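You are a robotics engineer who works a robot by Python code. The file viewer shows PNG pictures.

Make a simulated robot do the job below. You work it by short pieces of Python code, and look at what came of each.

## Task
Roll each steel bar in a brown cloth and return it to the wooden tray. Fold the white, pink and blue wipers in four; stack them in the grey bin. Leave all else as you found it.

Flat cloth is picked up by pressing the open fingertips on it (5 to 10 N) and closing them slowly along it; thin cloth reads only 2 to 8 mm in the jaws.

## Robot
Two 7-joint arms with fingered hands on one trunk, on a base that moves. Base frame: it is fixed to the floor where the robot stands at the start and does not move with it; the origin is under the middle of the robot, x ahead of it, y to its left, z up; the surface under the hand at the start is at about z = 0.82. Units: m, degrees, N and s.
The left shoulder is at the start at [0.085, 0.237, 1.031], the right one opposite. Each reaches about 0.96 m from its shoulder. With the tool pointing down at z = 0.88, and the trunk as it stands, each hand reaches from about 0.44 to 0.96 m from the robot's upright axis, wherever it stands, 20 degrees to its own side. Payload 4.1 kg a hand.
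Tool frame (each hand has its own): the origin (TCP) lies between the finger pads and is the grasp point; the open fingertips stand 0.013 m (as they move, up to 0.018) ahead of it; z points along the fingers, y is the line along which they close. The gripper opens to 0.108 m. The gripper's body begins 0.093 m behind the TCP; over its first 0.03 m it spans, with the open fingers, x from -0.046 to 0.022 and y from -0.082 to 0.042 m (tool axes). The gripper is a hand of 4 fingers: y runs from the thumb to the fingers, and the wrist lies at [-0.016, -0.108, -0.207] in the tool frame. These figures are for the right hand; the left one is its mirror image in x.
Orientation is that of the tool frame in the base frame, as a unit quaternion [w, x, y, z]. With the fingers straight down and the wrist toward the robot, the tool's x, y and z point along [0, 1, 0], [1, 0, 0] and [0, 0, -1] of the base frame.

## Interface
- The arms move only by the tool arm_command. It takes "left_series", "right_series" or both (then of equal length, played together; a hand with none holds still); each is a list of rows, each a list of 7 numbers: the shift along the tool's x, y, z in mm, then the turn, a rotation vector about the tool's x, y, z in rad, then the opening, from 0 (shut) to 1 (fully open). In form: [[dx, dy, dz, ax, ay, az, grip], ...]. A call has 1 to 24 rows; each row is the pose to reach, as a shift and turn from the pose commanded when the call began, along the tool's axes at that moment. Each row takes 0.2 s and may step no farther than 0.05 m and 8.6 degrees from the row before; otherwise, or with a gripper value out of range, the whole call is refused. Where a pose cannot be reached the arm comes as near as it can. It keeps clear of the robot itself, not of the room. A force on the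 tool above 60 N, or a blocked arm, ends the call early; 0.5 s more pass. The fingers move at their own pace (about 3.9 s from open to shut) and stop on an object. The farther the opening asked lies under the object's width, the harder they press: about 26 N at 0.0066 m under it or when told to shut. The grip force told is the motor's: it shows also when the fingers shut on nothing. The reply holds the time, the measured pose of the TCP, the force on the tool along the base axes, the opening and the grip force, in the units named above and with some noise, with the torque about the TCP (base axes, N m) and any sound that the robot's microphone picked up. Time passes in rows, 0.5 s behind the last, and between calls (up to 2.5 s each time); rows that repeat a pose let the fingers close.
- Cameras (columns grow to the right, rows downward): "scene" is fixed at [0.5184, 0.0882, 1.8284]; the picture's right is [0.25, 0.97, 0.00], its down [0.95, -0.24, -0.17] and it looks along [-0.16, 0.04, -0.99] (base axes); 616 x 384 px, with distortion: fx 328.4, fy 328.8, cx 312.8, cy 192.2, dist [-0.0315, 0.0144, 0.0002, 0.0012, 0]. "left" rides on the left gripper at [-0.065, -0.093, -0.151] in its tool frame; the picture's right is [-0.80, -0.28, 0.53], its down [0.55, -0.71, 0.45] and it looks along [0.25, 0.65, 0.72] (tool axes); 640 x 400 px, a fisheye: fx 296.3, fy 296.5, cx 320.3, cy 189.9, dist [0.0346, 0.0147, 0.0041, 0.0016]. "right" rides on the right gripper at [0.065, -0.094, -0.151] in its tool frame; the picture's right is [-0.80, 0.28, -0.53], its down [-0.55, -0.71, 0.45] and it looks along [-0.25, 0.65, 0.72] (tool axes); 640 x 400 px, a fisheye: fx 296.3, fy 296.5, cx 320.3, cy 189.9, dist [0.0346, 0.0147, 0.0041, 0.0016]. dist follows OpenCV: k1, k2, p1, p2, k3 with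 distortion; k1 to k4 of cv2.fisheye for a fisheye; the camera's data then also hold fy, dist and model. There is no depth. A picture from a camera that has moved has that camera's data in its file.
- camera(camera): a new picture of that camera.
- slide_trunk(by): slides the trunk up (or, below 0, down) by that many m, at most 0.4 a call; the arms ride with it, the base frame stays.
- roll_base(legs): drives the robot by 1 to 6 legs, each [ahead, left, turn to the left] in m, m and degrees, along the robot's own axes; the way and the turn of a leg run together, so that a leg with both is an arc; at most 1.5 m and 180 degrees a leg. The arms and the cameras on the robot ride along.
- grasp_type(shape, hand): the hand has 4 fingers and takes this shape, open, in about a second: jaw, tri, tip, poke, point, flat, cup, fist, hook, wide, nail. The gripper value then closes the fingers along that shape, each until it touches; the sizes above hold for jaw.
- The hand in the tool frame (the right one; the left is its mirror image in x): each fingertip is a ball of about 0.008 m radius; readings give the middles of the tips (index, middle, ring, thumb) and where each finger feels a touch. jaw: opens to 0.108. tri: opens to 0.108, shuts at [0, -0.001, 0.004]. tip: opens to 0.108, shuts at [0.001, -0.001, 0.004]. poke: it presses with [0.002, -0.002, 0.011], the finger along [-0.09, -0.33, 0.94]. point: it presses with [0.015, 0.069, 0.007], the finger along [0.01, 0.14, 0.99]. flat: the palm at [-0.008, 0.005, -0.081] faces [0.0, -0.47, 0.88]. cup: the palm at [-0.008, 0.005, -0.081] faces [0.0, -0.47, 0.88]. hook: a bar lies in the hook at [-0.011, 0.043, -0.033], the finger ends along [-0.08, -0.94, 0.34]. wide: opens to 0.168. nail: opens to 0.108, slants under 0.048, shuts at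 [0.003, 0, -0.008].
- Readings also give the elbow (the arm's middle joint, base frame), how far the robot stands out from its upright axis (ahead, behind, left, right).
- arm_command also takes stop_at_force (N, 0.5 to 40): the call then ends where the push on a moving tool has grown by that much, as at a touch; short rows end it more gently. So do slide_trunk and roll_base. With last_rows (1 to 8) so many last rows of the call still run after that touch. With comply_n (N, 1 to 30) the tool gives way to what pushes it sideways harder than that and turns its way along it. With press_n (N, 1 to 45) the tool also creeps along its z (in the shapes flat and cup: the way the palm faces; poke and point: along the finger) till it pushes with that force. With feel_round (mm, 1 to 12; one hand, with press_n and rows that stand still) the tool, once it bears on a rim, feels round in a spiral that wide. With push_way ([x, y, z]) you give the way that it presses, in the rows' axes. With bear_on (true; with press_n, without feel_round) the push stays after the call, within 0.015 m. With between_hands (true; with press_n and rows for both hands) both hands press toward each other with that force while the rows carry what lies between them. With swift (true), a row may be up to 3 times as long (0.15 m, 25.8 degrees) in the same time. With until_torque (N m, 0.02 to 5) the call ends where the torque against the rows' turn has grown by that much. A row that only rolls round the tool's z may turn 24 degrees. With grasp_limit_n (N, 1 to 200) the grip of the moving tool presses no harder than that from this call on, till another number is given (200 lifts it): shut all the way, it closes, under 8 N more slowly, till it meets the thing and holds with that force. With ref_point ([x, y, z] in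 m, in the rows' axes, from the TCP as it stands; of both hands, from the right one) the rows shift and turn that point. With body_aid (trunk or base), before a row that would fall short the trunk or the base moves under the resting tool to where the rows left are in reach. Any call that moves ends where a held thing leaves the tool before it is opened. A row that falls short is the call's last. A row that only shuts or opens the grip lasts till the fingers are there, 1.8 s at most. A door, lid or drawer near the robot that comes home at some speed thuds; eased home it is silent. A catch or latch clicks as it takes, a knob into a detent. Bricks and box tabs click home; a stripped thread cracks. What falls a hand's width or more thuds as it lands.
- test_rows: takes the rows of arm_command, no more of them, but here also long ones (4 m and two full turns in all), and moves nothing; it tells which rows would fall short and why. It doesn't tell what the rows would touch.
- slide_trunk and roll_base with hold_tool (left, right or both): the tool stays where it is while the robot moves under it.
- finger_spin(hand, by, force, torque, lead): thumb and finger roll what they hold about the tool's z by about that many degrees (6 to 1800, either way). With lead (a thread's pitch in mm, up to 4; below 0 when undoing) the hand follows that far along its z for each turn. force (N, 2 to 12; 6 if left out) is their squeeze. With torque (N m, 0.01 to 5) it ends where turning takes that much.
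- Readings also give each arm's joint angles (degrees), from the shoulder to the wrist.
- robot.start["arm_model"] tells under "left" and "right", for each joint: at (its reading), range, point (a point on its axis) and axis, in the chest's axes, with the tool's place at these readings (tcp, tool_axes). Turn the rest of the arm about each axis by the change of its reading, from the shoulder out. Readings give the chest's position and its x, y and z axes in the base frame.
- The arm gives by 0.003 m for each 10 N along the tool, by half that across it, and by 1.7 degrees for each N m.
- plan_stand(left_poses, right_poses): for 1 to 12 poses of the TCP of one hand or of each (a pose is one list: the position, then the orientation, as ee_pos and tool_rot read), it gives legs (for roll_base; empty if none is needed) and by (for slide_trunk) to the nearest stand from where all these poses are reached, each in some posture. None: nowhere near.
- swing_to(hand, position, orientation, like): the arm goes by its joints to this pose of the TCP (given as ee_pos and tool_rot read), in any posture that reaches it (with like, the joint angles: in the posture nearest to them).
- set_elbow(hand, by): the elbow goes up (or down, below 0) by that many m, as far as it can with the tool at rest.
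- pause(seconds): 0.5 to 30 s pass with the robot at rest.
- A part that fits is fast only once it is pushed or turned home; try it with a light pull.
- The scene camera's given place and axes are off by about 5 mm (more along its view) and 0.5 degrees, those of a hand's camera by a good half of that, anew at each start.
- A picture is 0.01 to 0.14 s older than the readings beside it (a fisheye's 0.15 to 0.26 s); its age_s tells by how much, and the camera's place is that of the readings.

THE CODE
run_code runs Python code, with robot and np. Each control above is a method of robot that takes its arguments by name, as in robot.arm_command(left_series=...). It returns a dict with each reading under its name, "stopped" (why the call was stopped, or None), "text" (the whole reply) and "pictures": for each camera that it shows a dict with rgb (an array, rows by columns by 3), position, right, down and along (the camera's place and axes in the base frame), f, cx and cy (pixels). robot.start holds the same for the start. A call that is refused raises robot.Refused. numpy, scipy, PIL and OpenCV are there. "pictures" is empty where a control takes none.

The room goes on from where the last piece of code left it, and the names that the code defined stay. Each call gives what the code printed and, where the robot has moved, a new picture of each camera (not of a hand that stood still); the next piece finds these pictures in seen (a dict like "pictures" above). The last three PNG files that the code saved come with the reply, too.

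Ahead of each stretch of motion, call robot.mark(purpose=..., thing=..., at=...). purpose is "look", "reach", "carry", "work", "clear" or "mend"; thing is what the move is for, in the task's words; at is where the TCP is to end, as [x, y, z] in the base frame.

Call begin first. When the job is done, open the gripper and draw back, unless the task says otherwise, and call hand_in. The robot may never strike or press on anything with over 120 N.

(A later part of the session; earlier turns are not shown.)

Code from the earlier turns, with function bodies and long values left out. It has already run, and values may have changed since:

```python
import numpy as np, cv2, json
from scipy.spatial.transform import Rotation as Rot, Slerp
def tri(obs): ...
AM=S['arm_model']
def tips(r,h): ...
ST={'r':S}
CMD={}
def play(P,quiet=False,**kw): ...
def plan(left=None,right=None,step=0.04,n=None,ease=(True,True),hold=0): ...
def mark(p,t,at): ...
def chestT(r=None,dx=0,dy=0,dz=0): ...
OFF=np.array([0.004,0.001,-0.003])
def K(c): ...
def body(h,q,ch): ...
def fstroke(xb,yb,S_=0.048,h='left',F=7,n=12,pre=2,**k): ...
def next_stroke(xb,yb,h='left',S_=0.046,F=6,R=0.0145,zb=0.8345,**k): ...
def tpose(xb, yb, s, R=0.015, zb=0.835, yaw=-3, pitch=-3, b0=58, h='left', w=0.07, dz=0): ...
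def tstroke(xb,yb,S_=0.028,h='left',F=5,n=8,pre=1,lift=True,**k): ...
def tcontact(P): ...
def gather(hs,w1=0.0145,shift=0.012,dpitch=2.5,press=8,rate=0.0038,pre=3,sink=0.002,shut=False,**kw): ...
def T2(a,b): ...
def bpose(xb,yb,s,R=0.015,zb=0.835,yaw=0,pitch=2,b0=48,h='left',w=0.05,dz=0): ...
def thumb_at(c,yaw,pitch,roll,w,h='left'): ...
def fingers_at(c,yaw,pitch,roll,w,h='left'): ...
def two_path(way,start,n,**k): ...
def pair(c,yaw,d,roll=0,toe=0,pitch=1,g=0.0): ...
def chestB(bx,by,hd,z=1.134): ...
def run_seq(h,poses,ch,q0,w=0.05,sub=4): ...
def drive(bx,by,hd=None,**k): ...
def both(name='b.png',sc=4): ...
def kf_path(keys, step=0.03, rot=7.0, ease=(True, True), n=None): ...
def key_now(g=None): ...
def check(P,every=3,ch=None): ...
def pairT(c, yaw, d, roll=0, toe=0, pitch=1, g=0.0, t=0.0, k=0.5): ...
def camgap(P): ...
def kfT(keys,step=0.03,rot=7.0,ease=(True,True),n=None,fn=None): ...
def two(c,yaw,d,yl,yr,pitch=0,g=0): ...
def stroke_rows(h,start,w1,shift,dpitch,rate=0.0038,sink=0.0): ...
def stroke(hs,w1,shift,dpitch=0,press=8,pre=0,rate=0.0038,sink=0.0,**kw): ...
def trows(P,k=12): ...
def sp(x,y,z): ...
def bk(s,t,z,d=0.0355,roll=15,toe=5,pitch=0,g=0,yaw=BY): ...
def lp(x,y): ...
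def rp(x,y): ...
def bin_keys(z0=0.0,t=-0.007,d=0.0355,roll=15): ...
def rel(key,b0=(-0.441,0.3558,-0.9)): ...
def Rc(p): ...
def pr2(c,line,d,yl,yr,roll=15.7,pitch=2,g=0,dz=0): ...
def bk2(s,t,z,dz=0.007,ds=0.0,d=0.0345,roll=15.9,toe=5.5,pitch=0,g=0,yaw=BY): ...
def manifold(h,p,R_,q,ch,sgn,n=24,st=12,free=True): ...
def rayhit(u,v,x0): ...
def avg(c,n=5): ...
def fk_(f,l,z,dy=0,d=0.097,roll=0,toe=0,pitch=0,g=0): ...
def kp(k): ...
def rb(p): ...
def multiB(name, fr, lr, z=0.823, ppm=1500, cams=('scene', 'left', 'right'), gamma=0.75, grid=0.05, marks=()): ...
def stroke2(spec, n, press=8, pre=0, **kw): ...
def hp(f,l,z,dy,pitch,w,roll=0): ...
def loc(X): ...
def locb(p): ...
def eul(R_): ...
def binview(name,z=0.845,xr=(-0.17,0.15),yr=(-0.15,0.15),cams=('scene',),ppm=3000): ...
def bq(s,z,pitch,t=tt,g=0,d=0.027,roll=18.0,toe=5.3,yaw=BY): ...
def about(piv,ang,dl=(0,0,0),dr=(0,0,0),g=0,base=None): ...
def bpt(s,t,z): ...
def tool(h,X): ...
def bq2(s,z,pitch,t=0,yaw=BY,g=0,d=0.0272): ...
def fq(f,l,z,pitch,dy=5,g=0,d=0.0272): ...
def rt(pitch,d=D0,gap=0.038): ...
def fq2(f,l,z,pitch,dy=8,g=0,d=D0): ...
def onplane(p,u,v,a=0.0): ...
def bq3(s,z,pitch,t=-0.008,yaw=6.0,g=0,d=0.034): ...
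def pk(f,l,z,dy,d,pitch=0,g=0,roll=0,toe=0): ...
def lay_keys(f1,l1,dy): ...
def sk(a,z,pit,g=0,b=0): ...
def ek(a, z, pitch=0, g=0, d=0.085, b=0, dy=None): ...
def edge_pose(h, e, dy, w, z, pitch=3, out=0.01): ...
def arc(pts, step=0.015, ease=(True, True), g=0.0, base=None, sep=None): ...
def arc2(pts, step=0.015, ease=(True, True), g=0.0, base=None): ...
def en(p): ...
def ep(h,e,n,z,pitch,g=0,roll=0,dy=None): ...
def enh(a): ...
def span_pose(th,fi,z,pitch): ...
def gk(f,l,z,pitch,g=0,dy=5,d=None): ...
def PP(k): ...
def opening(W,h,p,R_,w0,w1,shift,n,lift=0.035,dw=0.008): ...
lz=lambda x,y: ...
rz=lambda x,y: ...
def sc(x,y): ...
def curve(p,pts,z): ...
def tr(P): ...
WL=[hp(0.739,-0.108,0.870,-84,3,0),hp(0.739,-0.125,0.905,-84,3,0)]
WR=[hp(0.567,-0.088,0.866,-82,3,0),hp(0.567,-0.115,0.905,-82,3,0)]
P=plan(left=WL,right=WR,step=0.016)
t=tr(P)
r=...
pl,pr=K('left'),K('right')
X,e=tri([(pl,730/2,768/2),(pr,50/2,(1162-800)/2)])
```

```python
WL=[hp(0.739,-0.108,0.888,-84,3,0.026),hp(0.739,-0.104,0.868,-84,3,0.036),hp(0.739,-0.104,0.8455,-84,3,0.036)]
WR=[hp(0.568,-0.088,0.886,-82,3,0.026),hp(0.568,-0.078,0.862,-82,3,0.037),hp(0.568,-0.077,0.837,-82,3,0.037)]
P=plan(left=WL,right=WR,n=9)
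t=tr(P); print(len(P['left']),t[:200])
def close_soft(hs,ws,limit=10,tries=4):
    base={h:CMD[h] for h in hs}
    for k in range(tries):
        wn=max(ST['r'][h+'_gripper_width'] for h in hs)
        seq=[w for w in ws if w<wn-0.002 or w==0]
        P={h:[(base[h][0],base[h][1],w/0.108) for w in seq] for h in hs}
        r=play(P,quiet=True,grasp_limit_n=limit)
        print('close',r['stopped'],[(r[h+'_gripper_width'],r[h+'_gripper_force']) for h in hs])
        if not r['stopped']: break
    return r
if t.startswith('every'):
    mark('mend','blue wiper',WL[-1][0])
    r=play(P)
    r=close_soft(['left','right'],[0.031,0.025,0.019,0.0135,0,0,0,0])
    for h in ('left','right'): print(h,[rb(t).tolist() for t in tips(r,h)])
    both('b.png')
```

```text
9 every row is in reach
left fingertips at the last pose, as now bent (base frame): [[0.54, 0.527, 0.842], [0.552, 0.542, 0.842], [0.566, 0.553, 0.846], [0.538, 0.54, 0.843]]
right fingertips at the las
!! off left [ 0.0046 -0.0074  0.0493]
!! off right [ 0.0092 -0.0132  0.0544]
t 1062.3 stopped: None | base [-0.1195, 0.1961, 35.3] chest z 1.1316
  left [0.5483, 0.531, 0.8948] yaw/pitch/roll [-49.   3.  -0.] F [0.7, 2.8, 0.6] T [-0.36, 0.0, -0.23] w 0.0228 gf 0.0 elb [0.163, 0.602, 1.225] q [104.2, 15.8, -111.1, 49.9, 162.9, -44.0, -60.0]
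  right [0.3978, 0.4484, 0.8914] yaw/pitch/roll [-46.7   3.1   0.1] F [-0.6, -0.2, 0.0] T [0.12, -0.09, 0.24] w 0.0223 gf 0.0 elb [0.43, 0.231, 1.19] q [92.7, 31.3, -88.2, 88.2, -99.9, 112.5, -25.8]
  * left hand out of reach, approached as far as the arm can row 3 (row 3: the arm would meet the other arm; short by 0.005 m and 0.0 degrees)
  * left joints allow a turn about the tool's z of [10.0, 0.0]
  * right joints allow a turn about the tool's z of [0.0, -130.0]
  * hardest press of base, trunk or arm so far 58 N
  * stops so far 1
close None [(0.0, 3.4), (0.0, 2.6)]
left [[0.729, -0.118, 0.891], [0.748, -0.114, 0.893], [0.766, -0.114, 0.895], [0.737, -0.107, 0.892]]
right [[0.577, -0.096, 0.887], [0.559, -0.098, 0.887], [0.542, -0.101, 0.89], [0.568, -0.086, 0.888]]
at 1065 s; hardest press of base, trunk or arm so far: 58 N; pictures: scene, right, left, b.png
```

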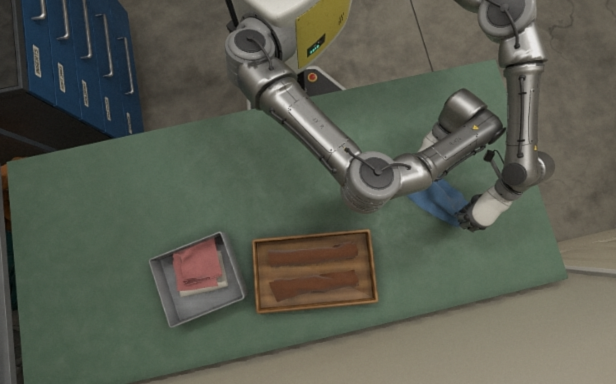

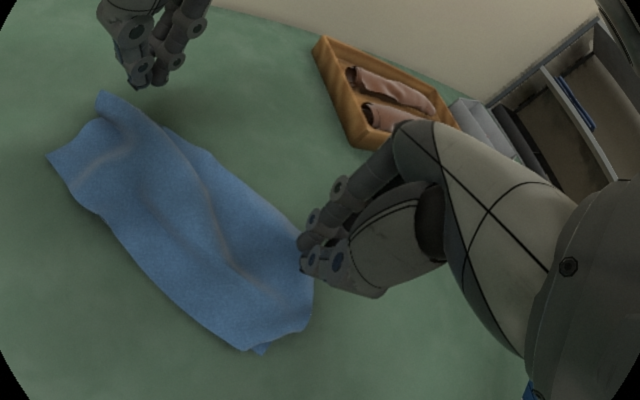

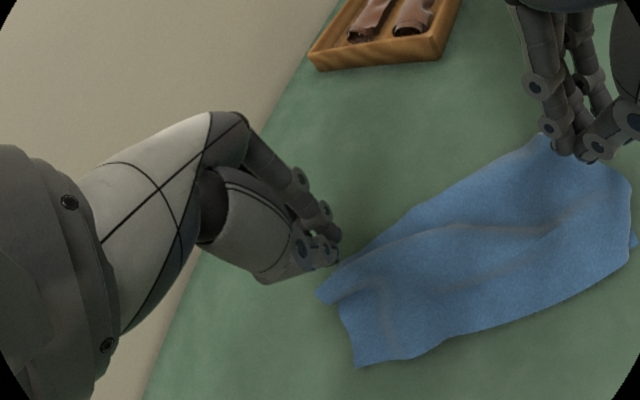

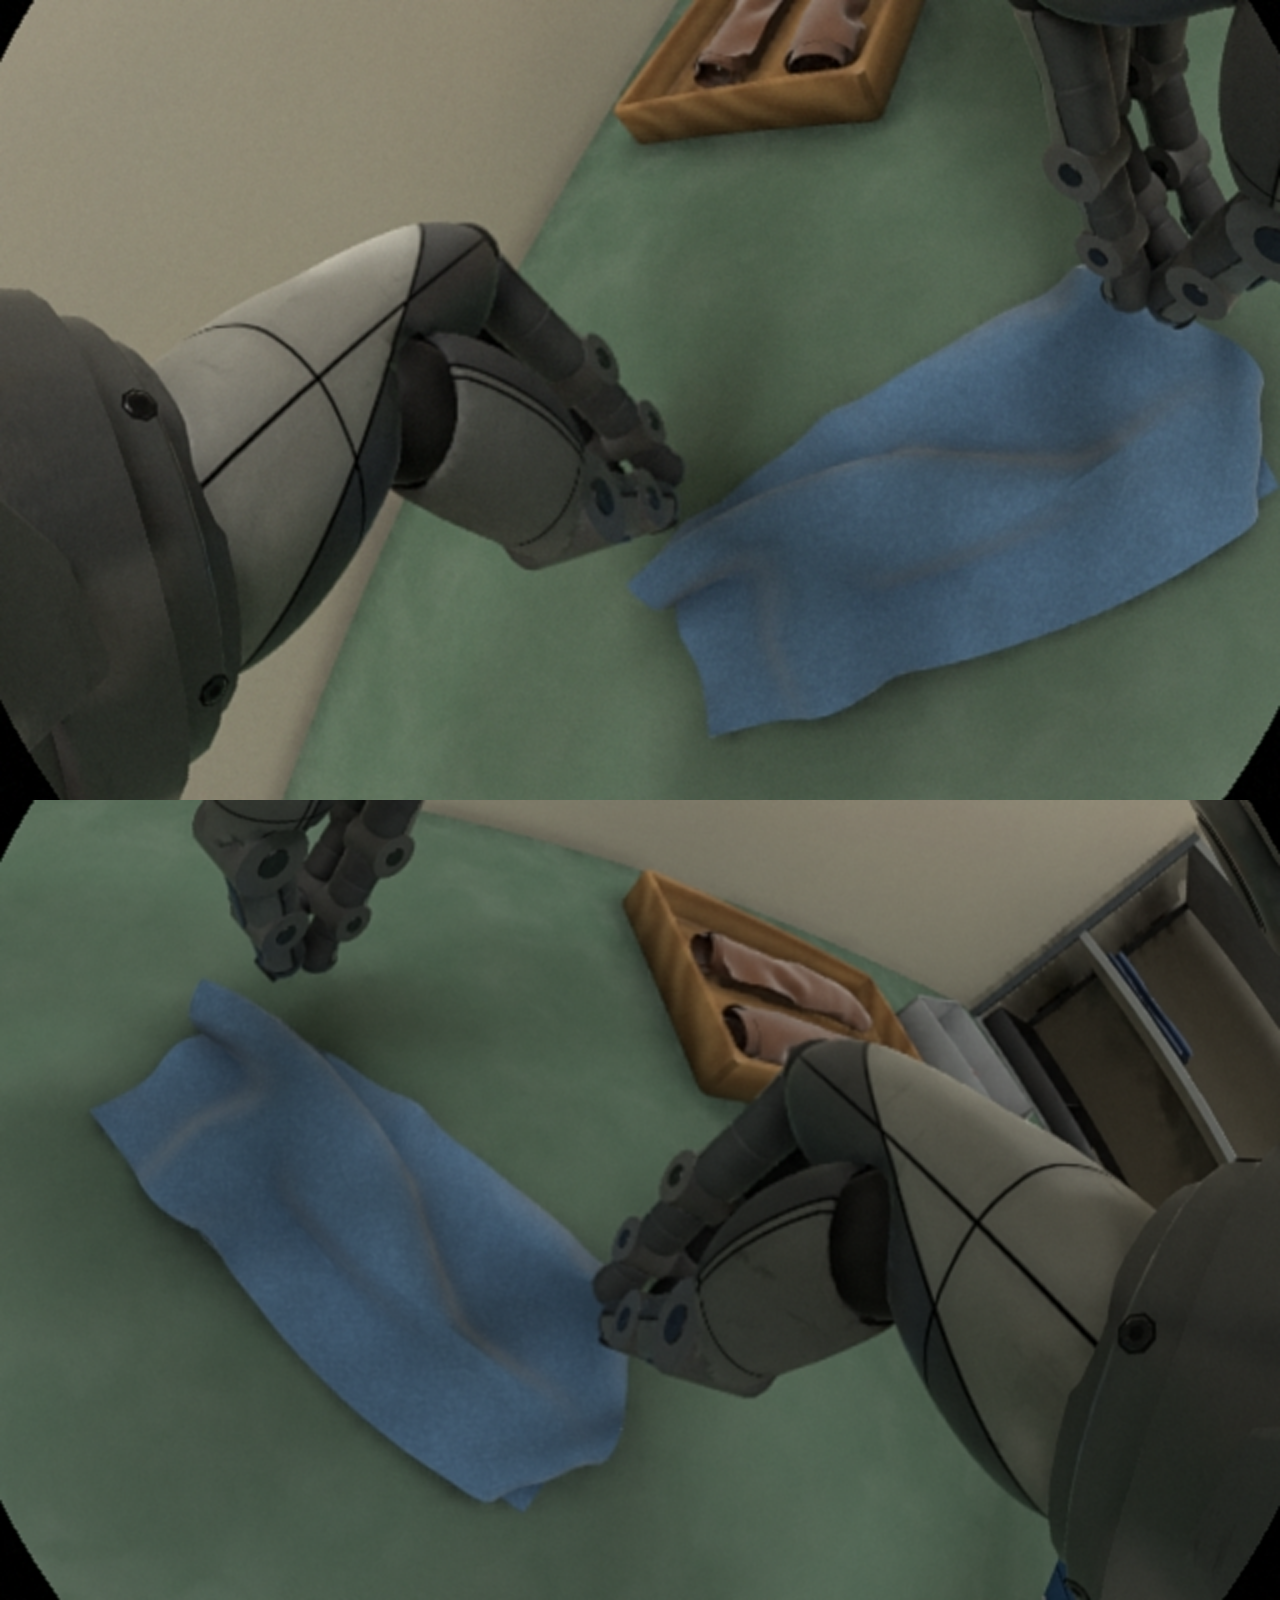

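```python
r=ST['r']
def ch_at(x,y,hd,z=None):
    c,A=chestT(); x0,y0,h0=ST['r']['robot x, y, heading']; Rz=Rot.from_euler('z',hd-h0,degrees=True).as_matrix()
    c2=Rz@(c-[x0,y0,0])+[x,y,0]
    if z: c2[2]=z
    return c2,Rz@A
print(OFF)
def armgap(ql,qr,ch):
    A=body('left',ql,ch)[:-1]; B=body('right',qr,ch)[:-1]
    return min(np.linalg.norm(a-b)-ra-rb_ for a,ra in A for b,rb_ in B)
print('now',armgap(ST['r']['left_joint angles'],ST['r']['right_joint angles'],chestT()))
path=[(-0.1,0.89),(-0.1,0.84),(-0.2,0.86),(-0.03,0.84),(-0.03,1.07),(0.06,0.95),(-0.12,0.85)]
for st in [(-0.1195,0.196,35.3),(-0.12,0.196,20),(-0.12,0.30,25),(-0.12,0.30,12),(-0.12,0.38,15),(-0.12,0.38,3),(-0.12,0.38,-8),(-0.12,0.30,0)]:
  for z in (1.13,):
    ch=ch_at(*st,z)
    oL=run_seq('left',[hp(0.745,l,zz,-85,3,0) for l,zz in path],ch,ST['r']['left_joint angles'],w=0.02,sub=3)
    oR=run_seq('right',[hp(0.56,l,zz,-85,3,0) for l,zz in path],ch,ST['r']['right_joint angles'],w=0.02,sub=3)
    print(st,z,'gap',[round(armgap(a[4],b[4],ch),3) for a,b in zip(oL,oR)],'err %.4f %.4f'%(max(x[0] for x in oL),max(x[0] for x in oR)),'mL',[round(x[1]) for x in oL],'mR',[round(x[1]) for x in oR],'clr',min(x[3] for x in oL),min(x[3] for x in oR))
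```

```text
[ 0.004  0.001 -0.003]
now -0.013864170085064086
(-0.1195, 0.196, 35.3) 1.13 gap [np.float64(-0.008), np.float64(-0.01), np.float64(-0.023), np.float64(-0.014), np.float64(0.001), np.float64(-0.011), np.float64(-0.013)] err 0.0001 0.0000 mL [16, 34, 2, 28, 41, 43, 33] mR [8, 17, 23, 20, 10, 13, 21] clr 0.144 0.144
(-0.12, 0.196, 20) 1.13 gap [np.float64(0.009), np.float64(0.006), np.float64(0.0), np.float64(0.005), np.float64(0.013), np.float64(0.012), np.float64(-0.002)] err 0.0000 0.0000 mL [14, 24, 27, 31, 39, 48, 39] mR [8, 17, 23, 20, 9, 11, 19] clr 0.144 0.144
(-0.12, 0.3, 25) 1.13 gap [np.float64(-0.003), np.float64(-0.012), np.float64(-0.012), np.float64(-0.015), np.float64(-0.004), np.float64(-0.011), np.float64(-0.017)] err 0.0000 0.0000 mL [15, 15, 19, 24, 31, 39, 33] mR [8, 19, 25, 23, 13, 17, 25] clr 0.144 0.144
(-0.12, 0.3, 12) 1.13 gap [np.float64(-0.004), np.float64(-0.01), np.float64(-0.002), np.float64(-0.01), np.float64(0.005), np.float64(-0.003), np.float64(-0.004)] err 0.0000 0.0000 mL [5, 3, 6, 12, 21, 31, 24] mR [8, 20, 26, 24, 14, 17, 25] clr 0.144 0.144
(-0.12, 0.38, 15) 1.13 gap [np.float64(-0.013), np.float64(-0.015), np.float64(-0.001), np.float64(-0.0), np.float64(0.002), np.float64(-0.011), np.float64(0.0)] err 0.0000 0.0000 mL [-2, -7, -3, 0, 9, 22, 19] mR [9, 21, 27, 24, 16, 19, 28] clr 0.144 0.144
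(-0.12, 0.38, 3) 1.13 gap [np.float64(-0.005), np.float64(-0.008), np.float64(0.007), np.float64(-0.011), np.float64(0.012), np.float64(-0.001), np.float64(0.028)] err 0.0000 0.0000 mL [-10, -11, -11, -8, -10, 15, 11] mR [9, 22, 28, 26, 17, 20, 27] clr 0.144 0.144
(-0.12, 0.38, -8) 1.13 gap [np.float64(0.004), np.float64(0.002), np.float64(0.01), np.float64(0.009), np.float64(0.021), np.float64(0.008), np.float64(0.05)] err 0.0684 0.0000 mL [-9, -6, -7, -6, -10, 14, 9] mR [9, 23, 29, 17, 18, 13, 18] clr 0.145 0.144
(-0.12, 0.3, 0) 1.13 gap [np.float64(0.005), np.float64(-0.0), np.float64(0.013), np.float64(0.001), np.float64(0.016), np.float64(0.008), np.float64(0.015)] err 0.0000 0.0000 mL [-2, -8, -8, -6, 13, 24, 14] mR [9, 21, 26, 14, 14, 9, 14] clr 0.144 0.144
at 1065 s; hardest press of base, trunk or arm so far: 58 N; pictures: none, as the robot has not moved
```

```python
ch=chestT()
for rl,yr in [(0,-82),(8,-82),(12,-82),(12,-78),(8,-88)]:
    oR=run_seq('right',[hp(0.568,-0.088,0.891,yr,3,0,rl)],ch,ST['r']['right_joint angles'],w=0.002,sub=3)
    print(rl,yr,round(armgap(ST['r']['left_joint angles'],oR[0][4],ch),3),oR[0][1:4],oR[0][4].round())
print(AM['right']['range'])
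WL=[hp(0.739,-0.107,0.884,-84,3,0.030),hp(0.739,-0.104,0.868,-84,3,0.036),hp(0.739,-0.104,0.8455,-84,3,0.036)]
WR=[hp(0.568,-0.083,0.878,-83,3,0.030,7),hp(0.568,-0.078,0.862,-83,3,0.037,9),hp(0.568,-0.077,0.837,-83,3,0.037,9)]
P=plan(left=WL,right=WR,n=9); print(camgap(P),tr(P)[:400])
```

```text
0 -82 -0.016 (np.float64(3.0455780376117048), 5, 0.195) [ 94.  30. -90.  87. -98. 111. -26.]
8 -82 0.002 (np.float64(3.6256999920282595), 5, 0.198) [  95.   31.  -90.   93. -102.  109.  -17.]
12 -82 0.009 (np.float64(3.893924534381668), 5, 0.199) [  95.   31.  -91.   96. -104.  109.  -13.]
12 -78 0.013 (np.float64(4.334984676489725), 5, 0.2) [  95.   32.  -91.   98. -106.  108.  -16.]
8 -88 -0.005 (np.float64(3.014124962590955), 5, 0.198) [ 94.  30. -90.  90. -99. 111. -14.]
[[-66.0, 170.0], [-23.0, 147.0], [-147.0, 147.0], [2.0, 144.0], [-164.0, 164.0], [-115.0, 115.0], [-172.0, 172.0]]
0.05911982676695238 every row is in reach
left fingertips at the last pose, as now bent (base frame): [[0.54, 0.528, 0.842], [0.552, 0.542, 0.842], [0.566, 0.553, 0.846], [0.539, 0.542, 0.843]]
right fingertips at the last pose, as now bent (base frame): [[0.397, 0.464, 0.834], [0.384, 0.454, 0.832], [0.371, 0.441, 0.832], [0.384, 0.468, 0.834]]
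at 1065 s; hardest press of base, trunk or arm so far: 58 N; pictures: scene
```

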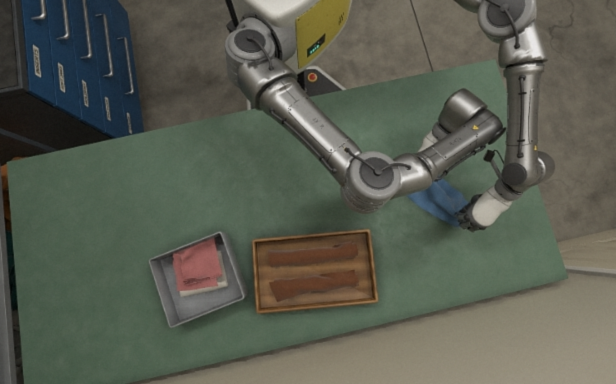

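```python
def go(P,tol=0.004,**kw):
    r=play(P,**kw)
    ok=(not r['stopped']) and all(np.linalg.norm(np.array(r[h+'_ee_pos'])-P[h][-1][0])<tol for h in P)
    if not ok: print('NOT ARRIVED')
    return ok
WL=[hp(0.739,-0.107,0.884,-84,3,0.030),hp(0.739,-0.104,0.868,-84,3,0.036),hp(0.739,-0.104,0.8455,-84,3,0.036)]
WR=[hp(0.567,-0.085,0.880,-83,3,0.030,6),hp(0.568,-0.078,0.862,-83,3,0.037,7),hp(0.568,-0.077,0.838,-83,3,0.037,7)]
P=plan(left=WL,right=WR,n=9)
mark('mend','blue wiper',WL[-1][0])
if go(P):
    r=close_soft(['left','right'],[0.031,0.025,0.019,0.0135,0,0,0,0])
    for h in ('left','right'): print(h,[rb(t).tolist() for t in tips(r,h)])
both('b.png')
```

```text
t 1067.4 stopped: None | base [-0.1195, 0.1961, 35.3] chest z 1.1336
  left [0.5429, 0.5389, 0.8452] yaw/pitch/roll [-48.5   3.   -0.2] F [0.2, 1.8, 0.7] T [-0.35, 0.06, -0.06] w 0.037 gf 0.1 elb [0.153, 0.633, 1.173] q [94.4, 18.1, -98.6, 53.6, 141.6, -42.0, -51.9]
  right [0.3878, 0.4618, 0.8382] yaw/pitch/roll [-47.9   3.    6.9] F [0.2, 0.2, -0.2] T [-0.04, 0.06, 0.14] w 0.0347 gf 0.1 elb [0.408, 0.266, 1.205] q [97.2, 25.8, -102.4, 88.2, -97.0, 98.7, -14.5]
  * left joints allow a turn about the tool's z of [10.0, -10.0]
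  * right joints allow a turn about the tool's z of [10.0, -220.0]
  * hardest press of base, trunk or arm so far 58 N
  * stops so far 1
close None [(0.0041, 9.6), (0.0, 9.9)]
left [[0.731, -0.113, 0.842], [0.749, -0.111, 0.841], [0.766, -0.105, 0.845], [0.737, -0.097, 0.843]]
right [[0.577, -0.078, 0.834], [0.558, -0.079, 0.834], [0.541, -0.081, 0.834], [0.569, -0.071, 0.835]]
at 1073 s; hardest press of base, trunk or arm so far: 58 N; pictures: scene, right, left, b.png
```

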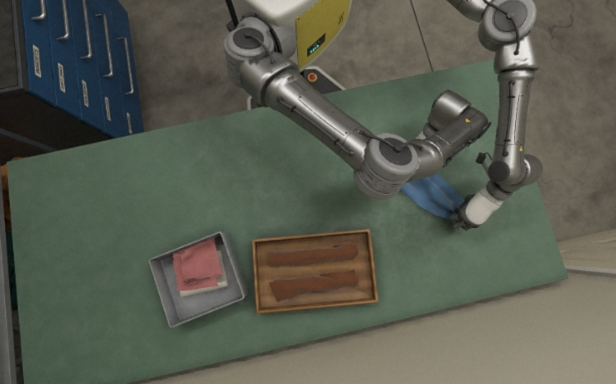

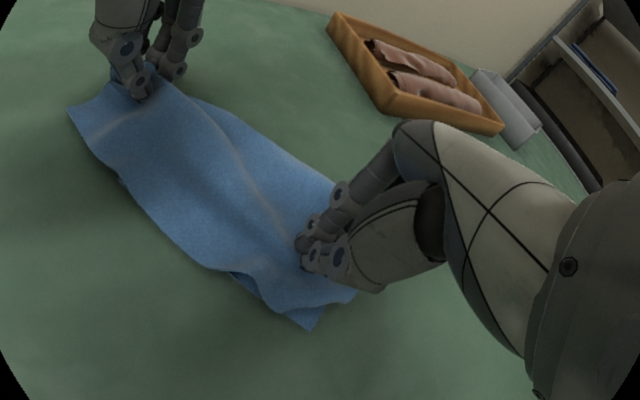

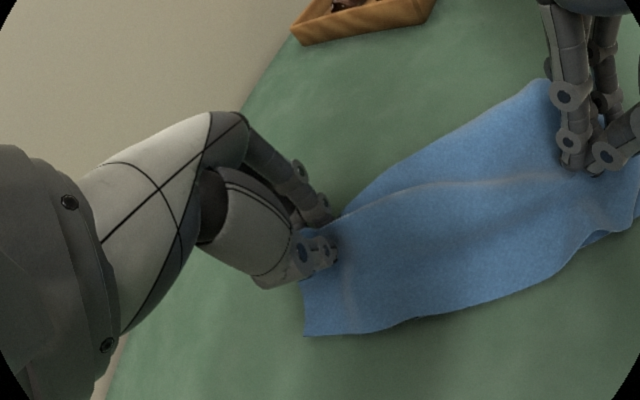

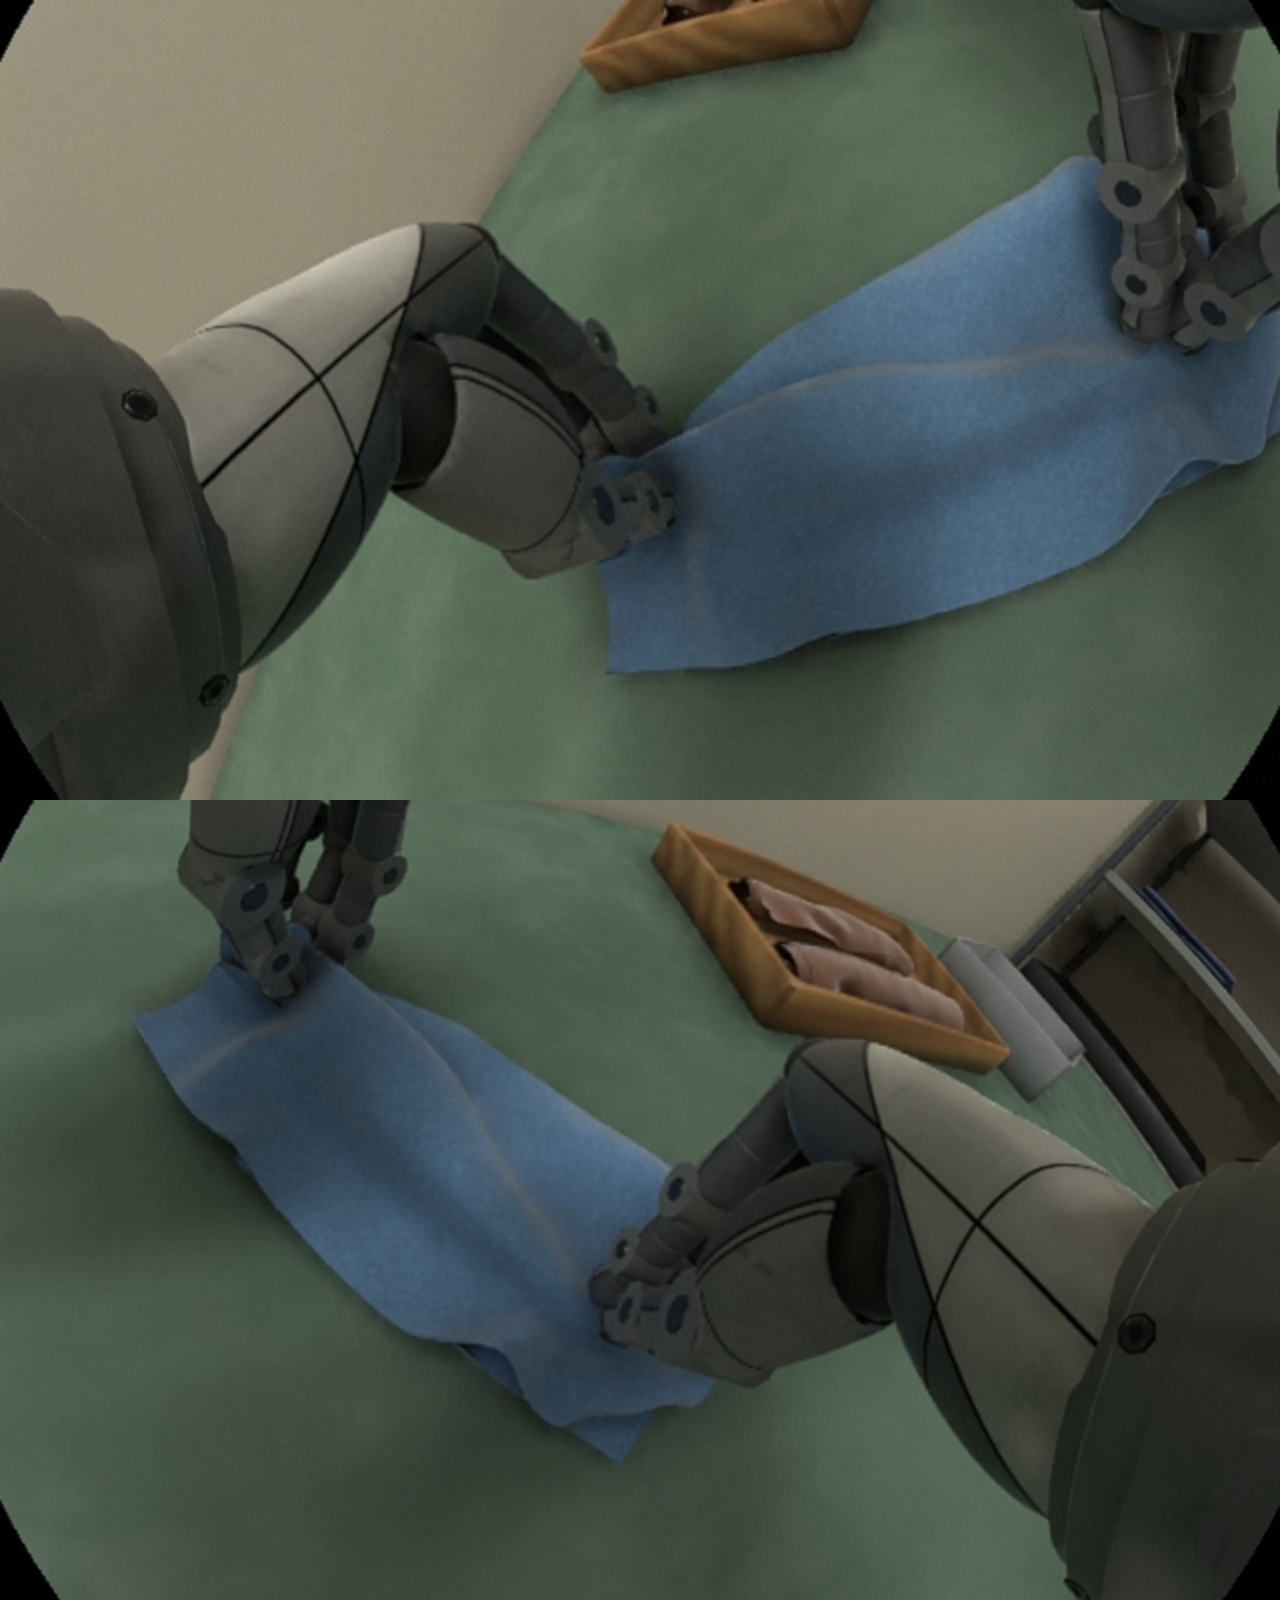

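```python
WL=[hp(0.739,-0.118,0.866,-84,3,0),hp(0.739,-0.150,0.880,-84,3,0)]
WR=[hp(0.568,-0.098,0.838,-83,3,0,7),hp(0.568,-0.118,0.838,-83,3,0,7)]
P=plan(left=WL,right=WR,step=0.011)
print(len(P['left']),tr(P)[:100])
mark('mend','blue wiper',WL[-1][0])
go(P)
both('b.png')
multiB('o.png',(0.5,0.82),(-0.22,0.02),z=0.824,ppm=2600)
```

```text
8 every row is in reach
left fingertips at the last pose, as now bent (base frame): [[0.57, 0.489, 0.8
t 1074.8 stopped: None | base [-0.1195, 0.1961, 35.3] chest z 1.1335
  left [0.5705, 0.5009, 0.88] yaw/pitch/roll [-48.5   3.   -0.2] F [-1.5, 3.3, 1.7] T [-0.49, -0.13, -0.01] w 0.0037 gf 10.2 elb [0.169, 0.601, 1.176] q [96.0, 13.3, -93.2, 48.2, 136.2, -46.1, -46.9]
  right [0.4119, 0.4279, 0.8379] yaw/pitch/roll [-47.9   3.    6.9] F [-1.2, -0.9, 0.0] T [0.18, -0.2, 0.31] w 0.0 gf 9.7 elb [0.426, 0.234, 1.212] q [96.9, 31.3, -103.7, 92.9, -98.7, 97.2, -14.9]
  * left joints allow a turn about the tool's z of [10.0, -10.0]
  * right joints allow a turn about the tool's z of [20.0, -210.0]
  * hardest press of base, trunk or arm so far 58 N
  * stops so far 1
at 1075 s; hardest press of base, trunk or arm so far: 58 N; pictures: scene, right, left, b.png, o.png
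```

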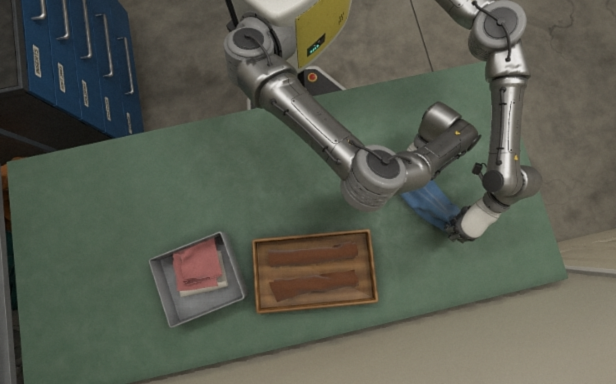

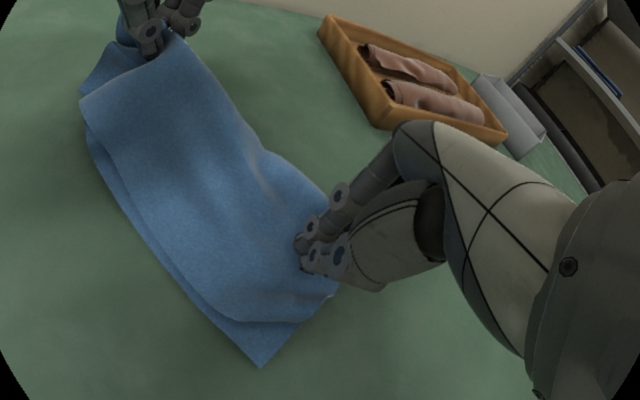

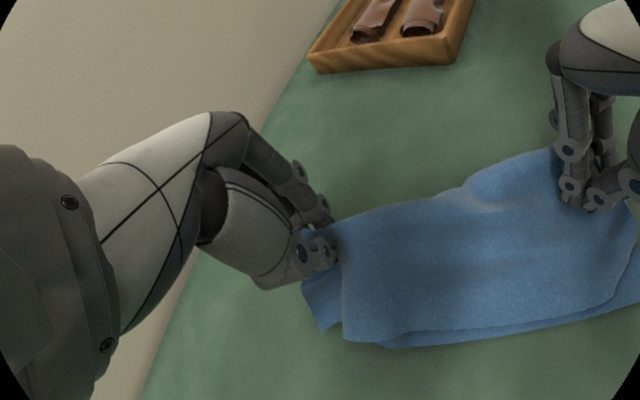

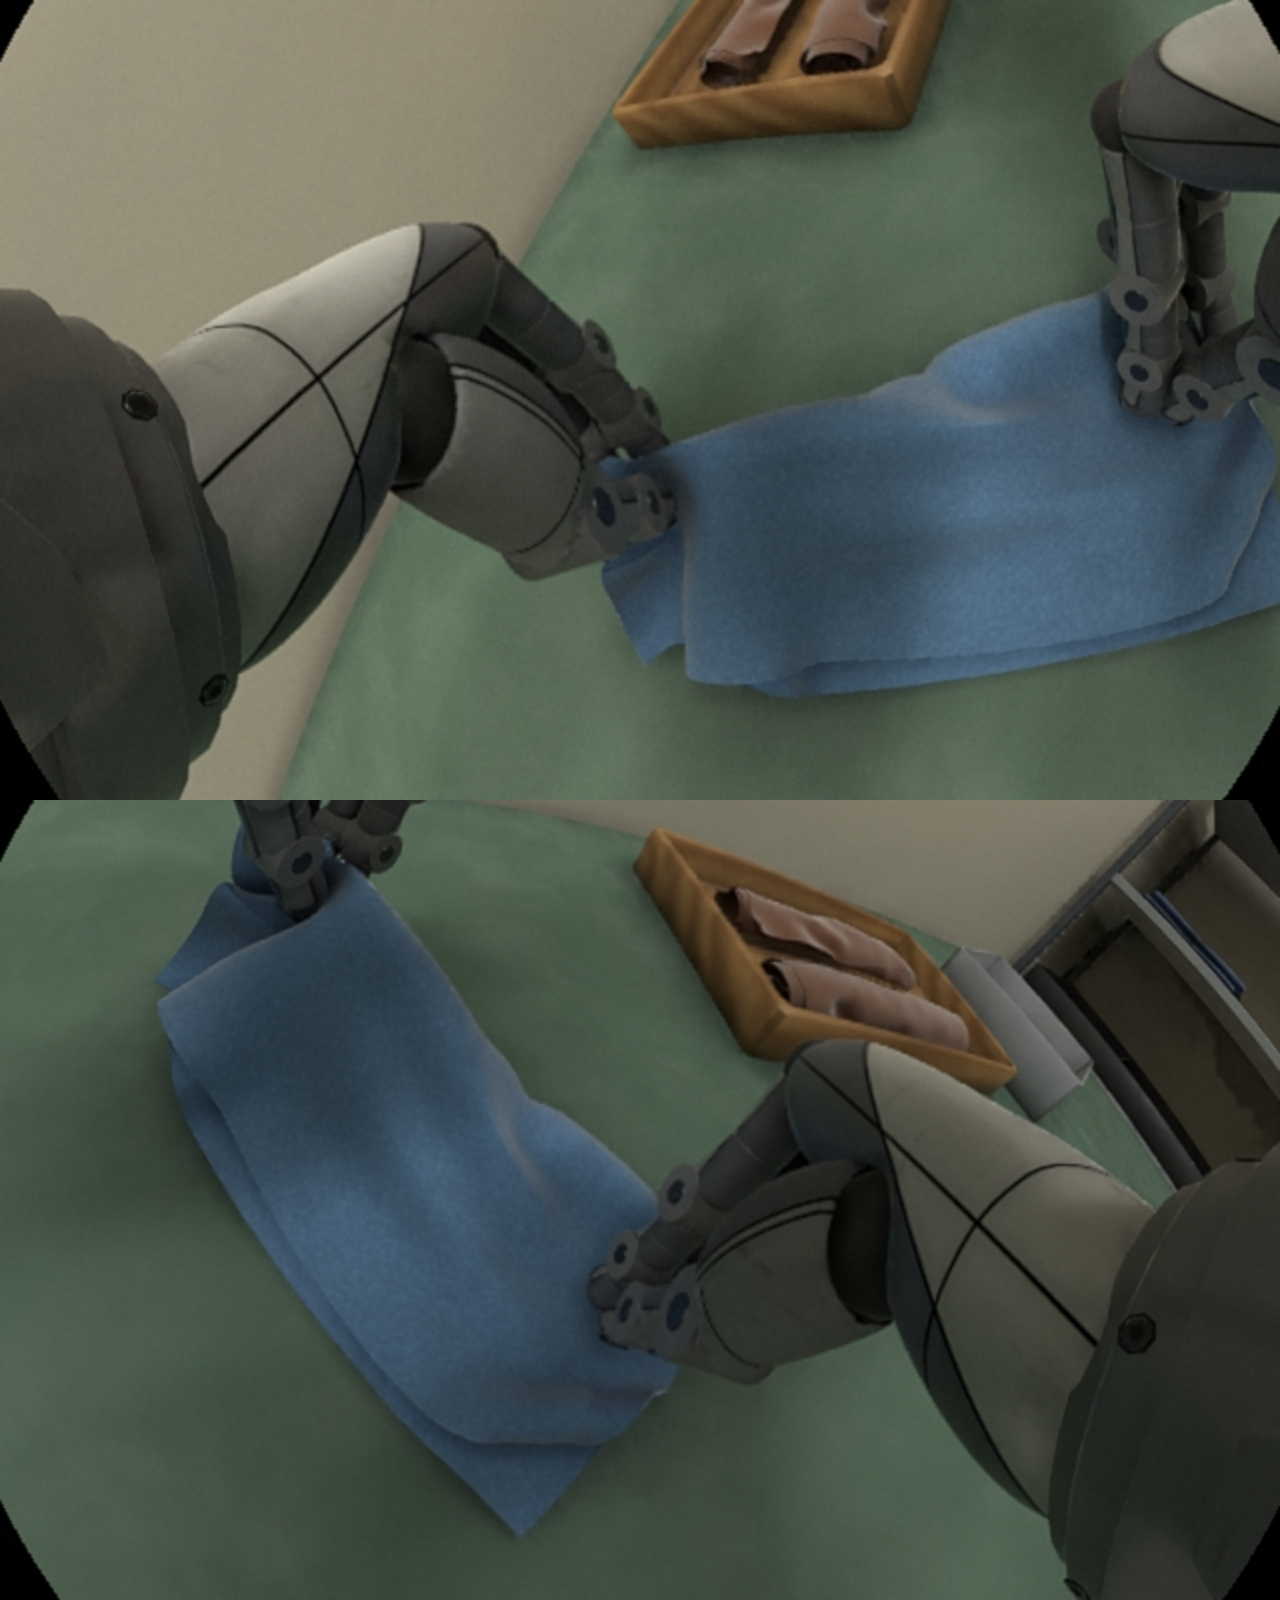

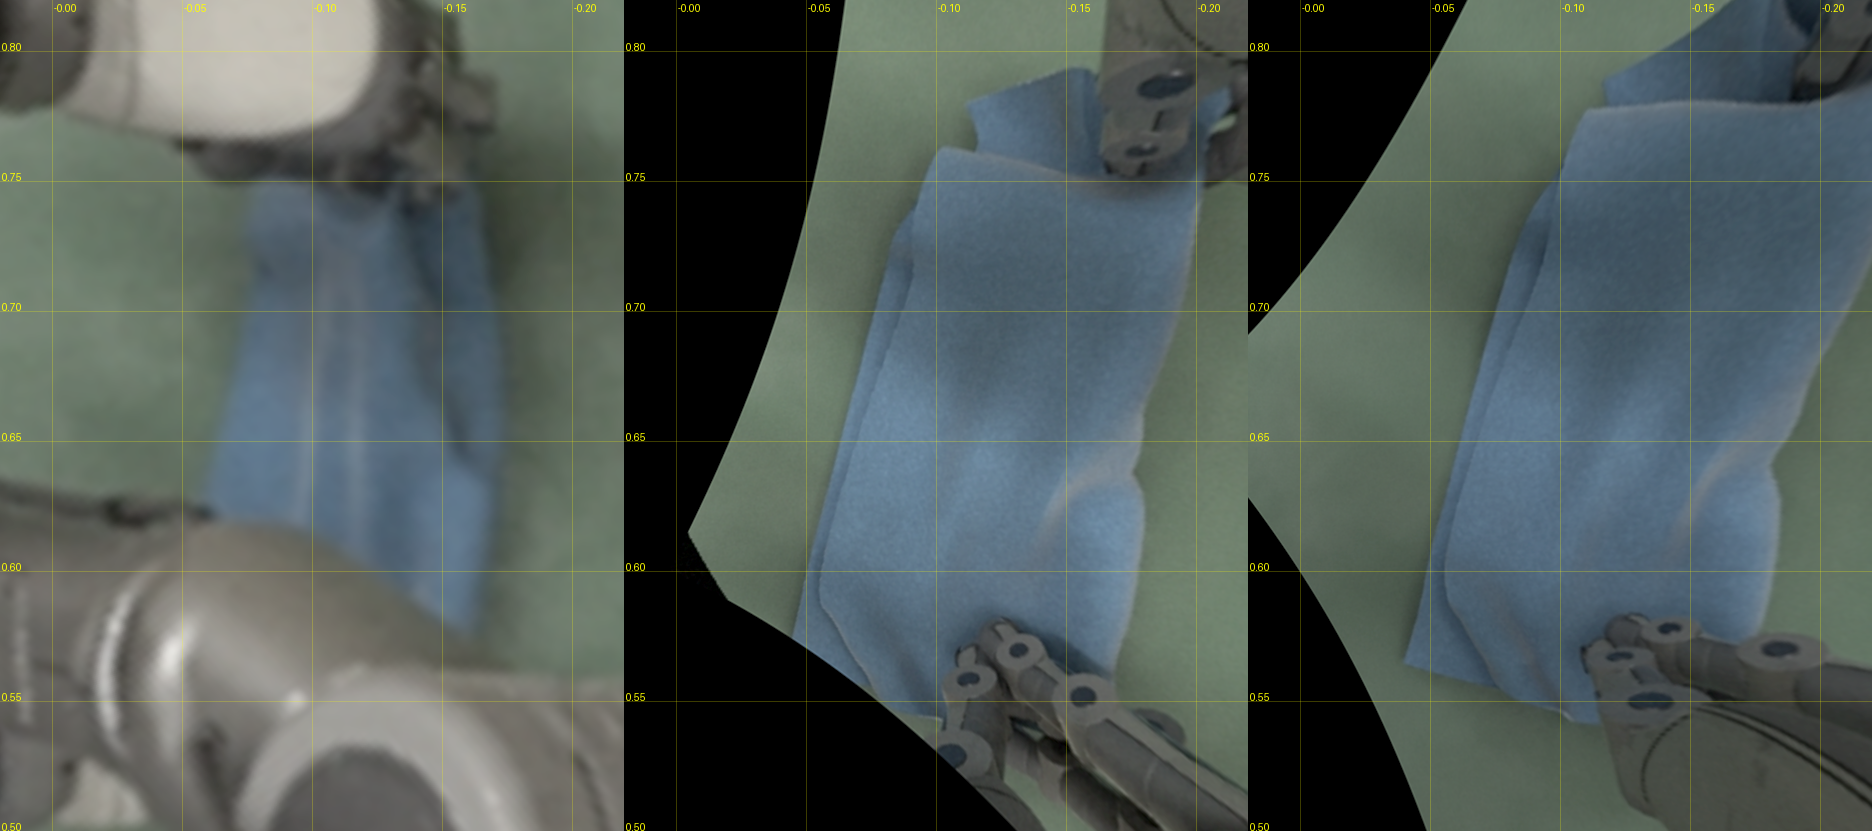

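```python
WL=[hp(0.739,-0.147,0.91,-84,3,0),hp(0.739,-0.135,0.945,-84,3,0)]
WR=[hp(0.568,-0.112,0.856,-83,3,0.004,7),hp(0.566,-0.085,0.880,-86,3,0.022,7),hp(0.566,-0.055,0.882,-88,3,0.036,7)]
P=plan(left=WL,right=WR,n=9)
print(len(P['left']),camgap(P),tr(P)[:300])
mark('mend','blue wiper',WR[-1][0])
go(P)
both('b.png')
multiB('o.png',(0.5,0.82),(-0.22,0.02),z=0.824,ppm=2600)
```

```text
9 0.0844115135786511 every row is in reach
left fingertips at the last pose, as now bent (base frame): [[0.561, 0.501, 0.942], [0.574, 0.513, 0.942], [0.584, 0.528, 0.946], [0.557, 0.517, 0.943]]
right fingertips at the last pose, as now bent (base frame): [[0.383, 0.484, 0.879], [0.368, 0.472, 0.877], [0.353, 0.461, 0.
t 1077.2 stopped: None | base [-0.1195, 0.1961, 35.3] chest z 1.1324
  left [0.5615, 0.5133, 0.9453] yaw/pitch/roll [-48.5   3.   -0.2] F [-0.3, 2.2, 0.4] T [-0.29, -0.12, -0.11] w 0.0037 gf 10.3 elb [0.155, 0.618, 1.222] q [101.5, 18.4, -93.6, 53.1, 138.8, -48.4, -44.4]
  right [0.3737, 0.4787, 0.8821] yaw/pitch/roll [-52.9   3.    6.7] F [-1.9, 0.0, -0.3] T [0.04, -0.12, 0.16] w 0.0282 gf 0.0 elb [0.39, 0.282, 1.239] q [103.1, 24.1, -103.1, 85.0, -88.3, 100.3, -13.1]
  * left joints allow a turn about the tool's z of [10.0, -10.0]
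  * right joints allow a turn about the tool's z of [20.0, -220.0]
  * hardest press of base, trunk or arm so far 58 N
  * stops so far 1
at 1077 s; hardest press of base, trunk or arm so far: 58 N; pictures: scene, right, left, b.png, o.png
```

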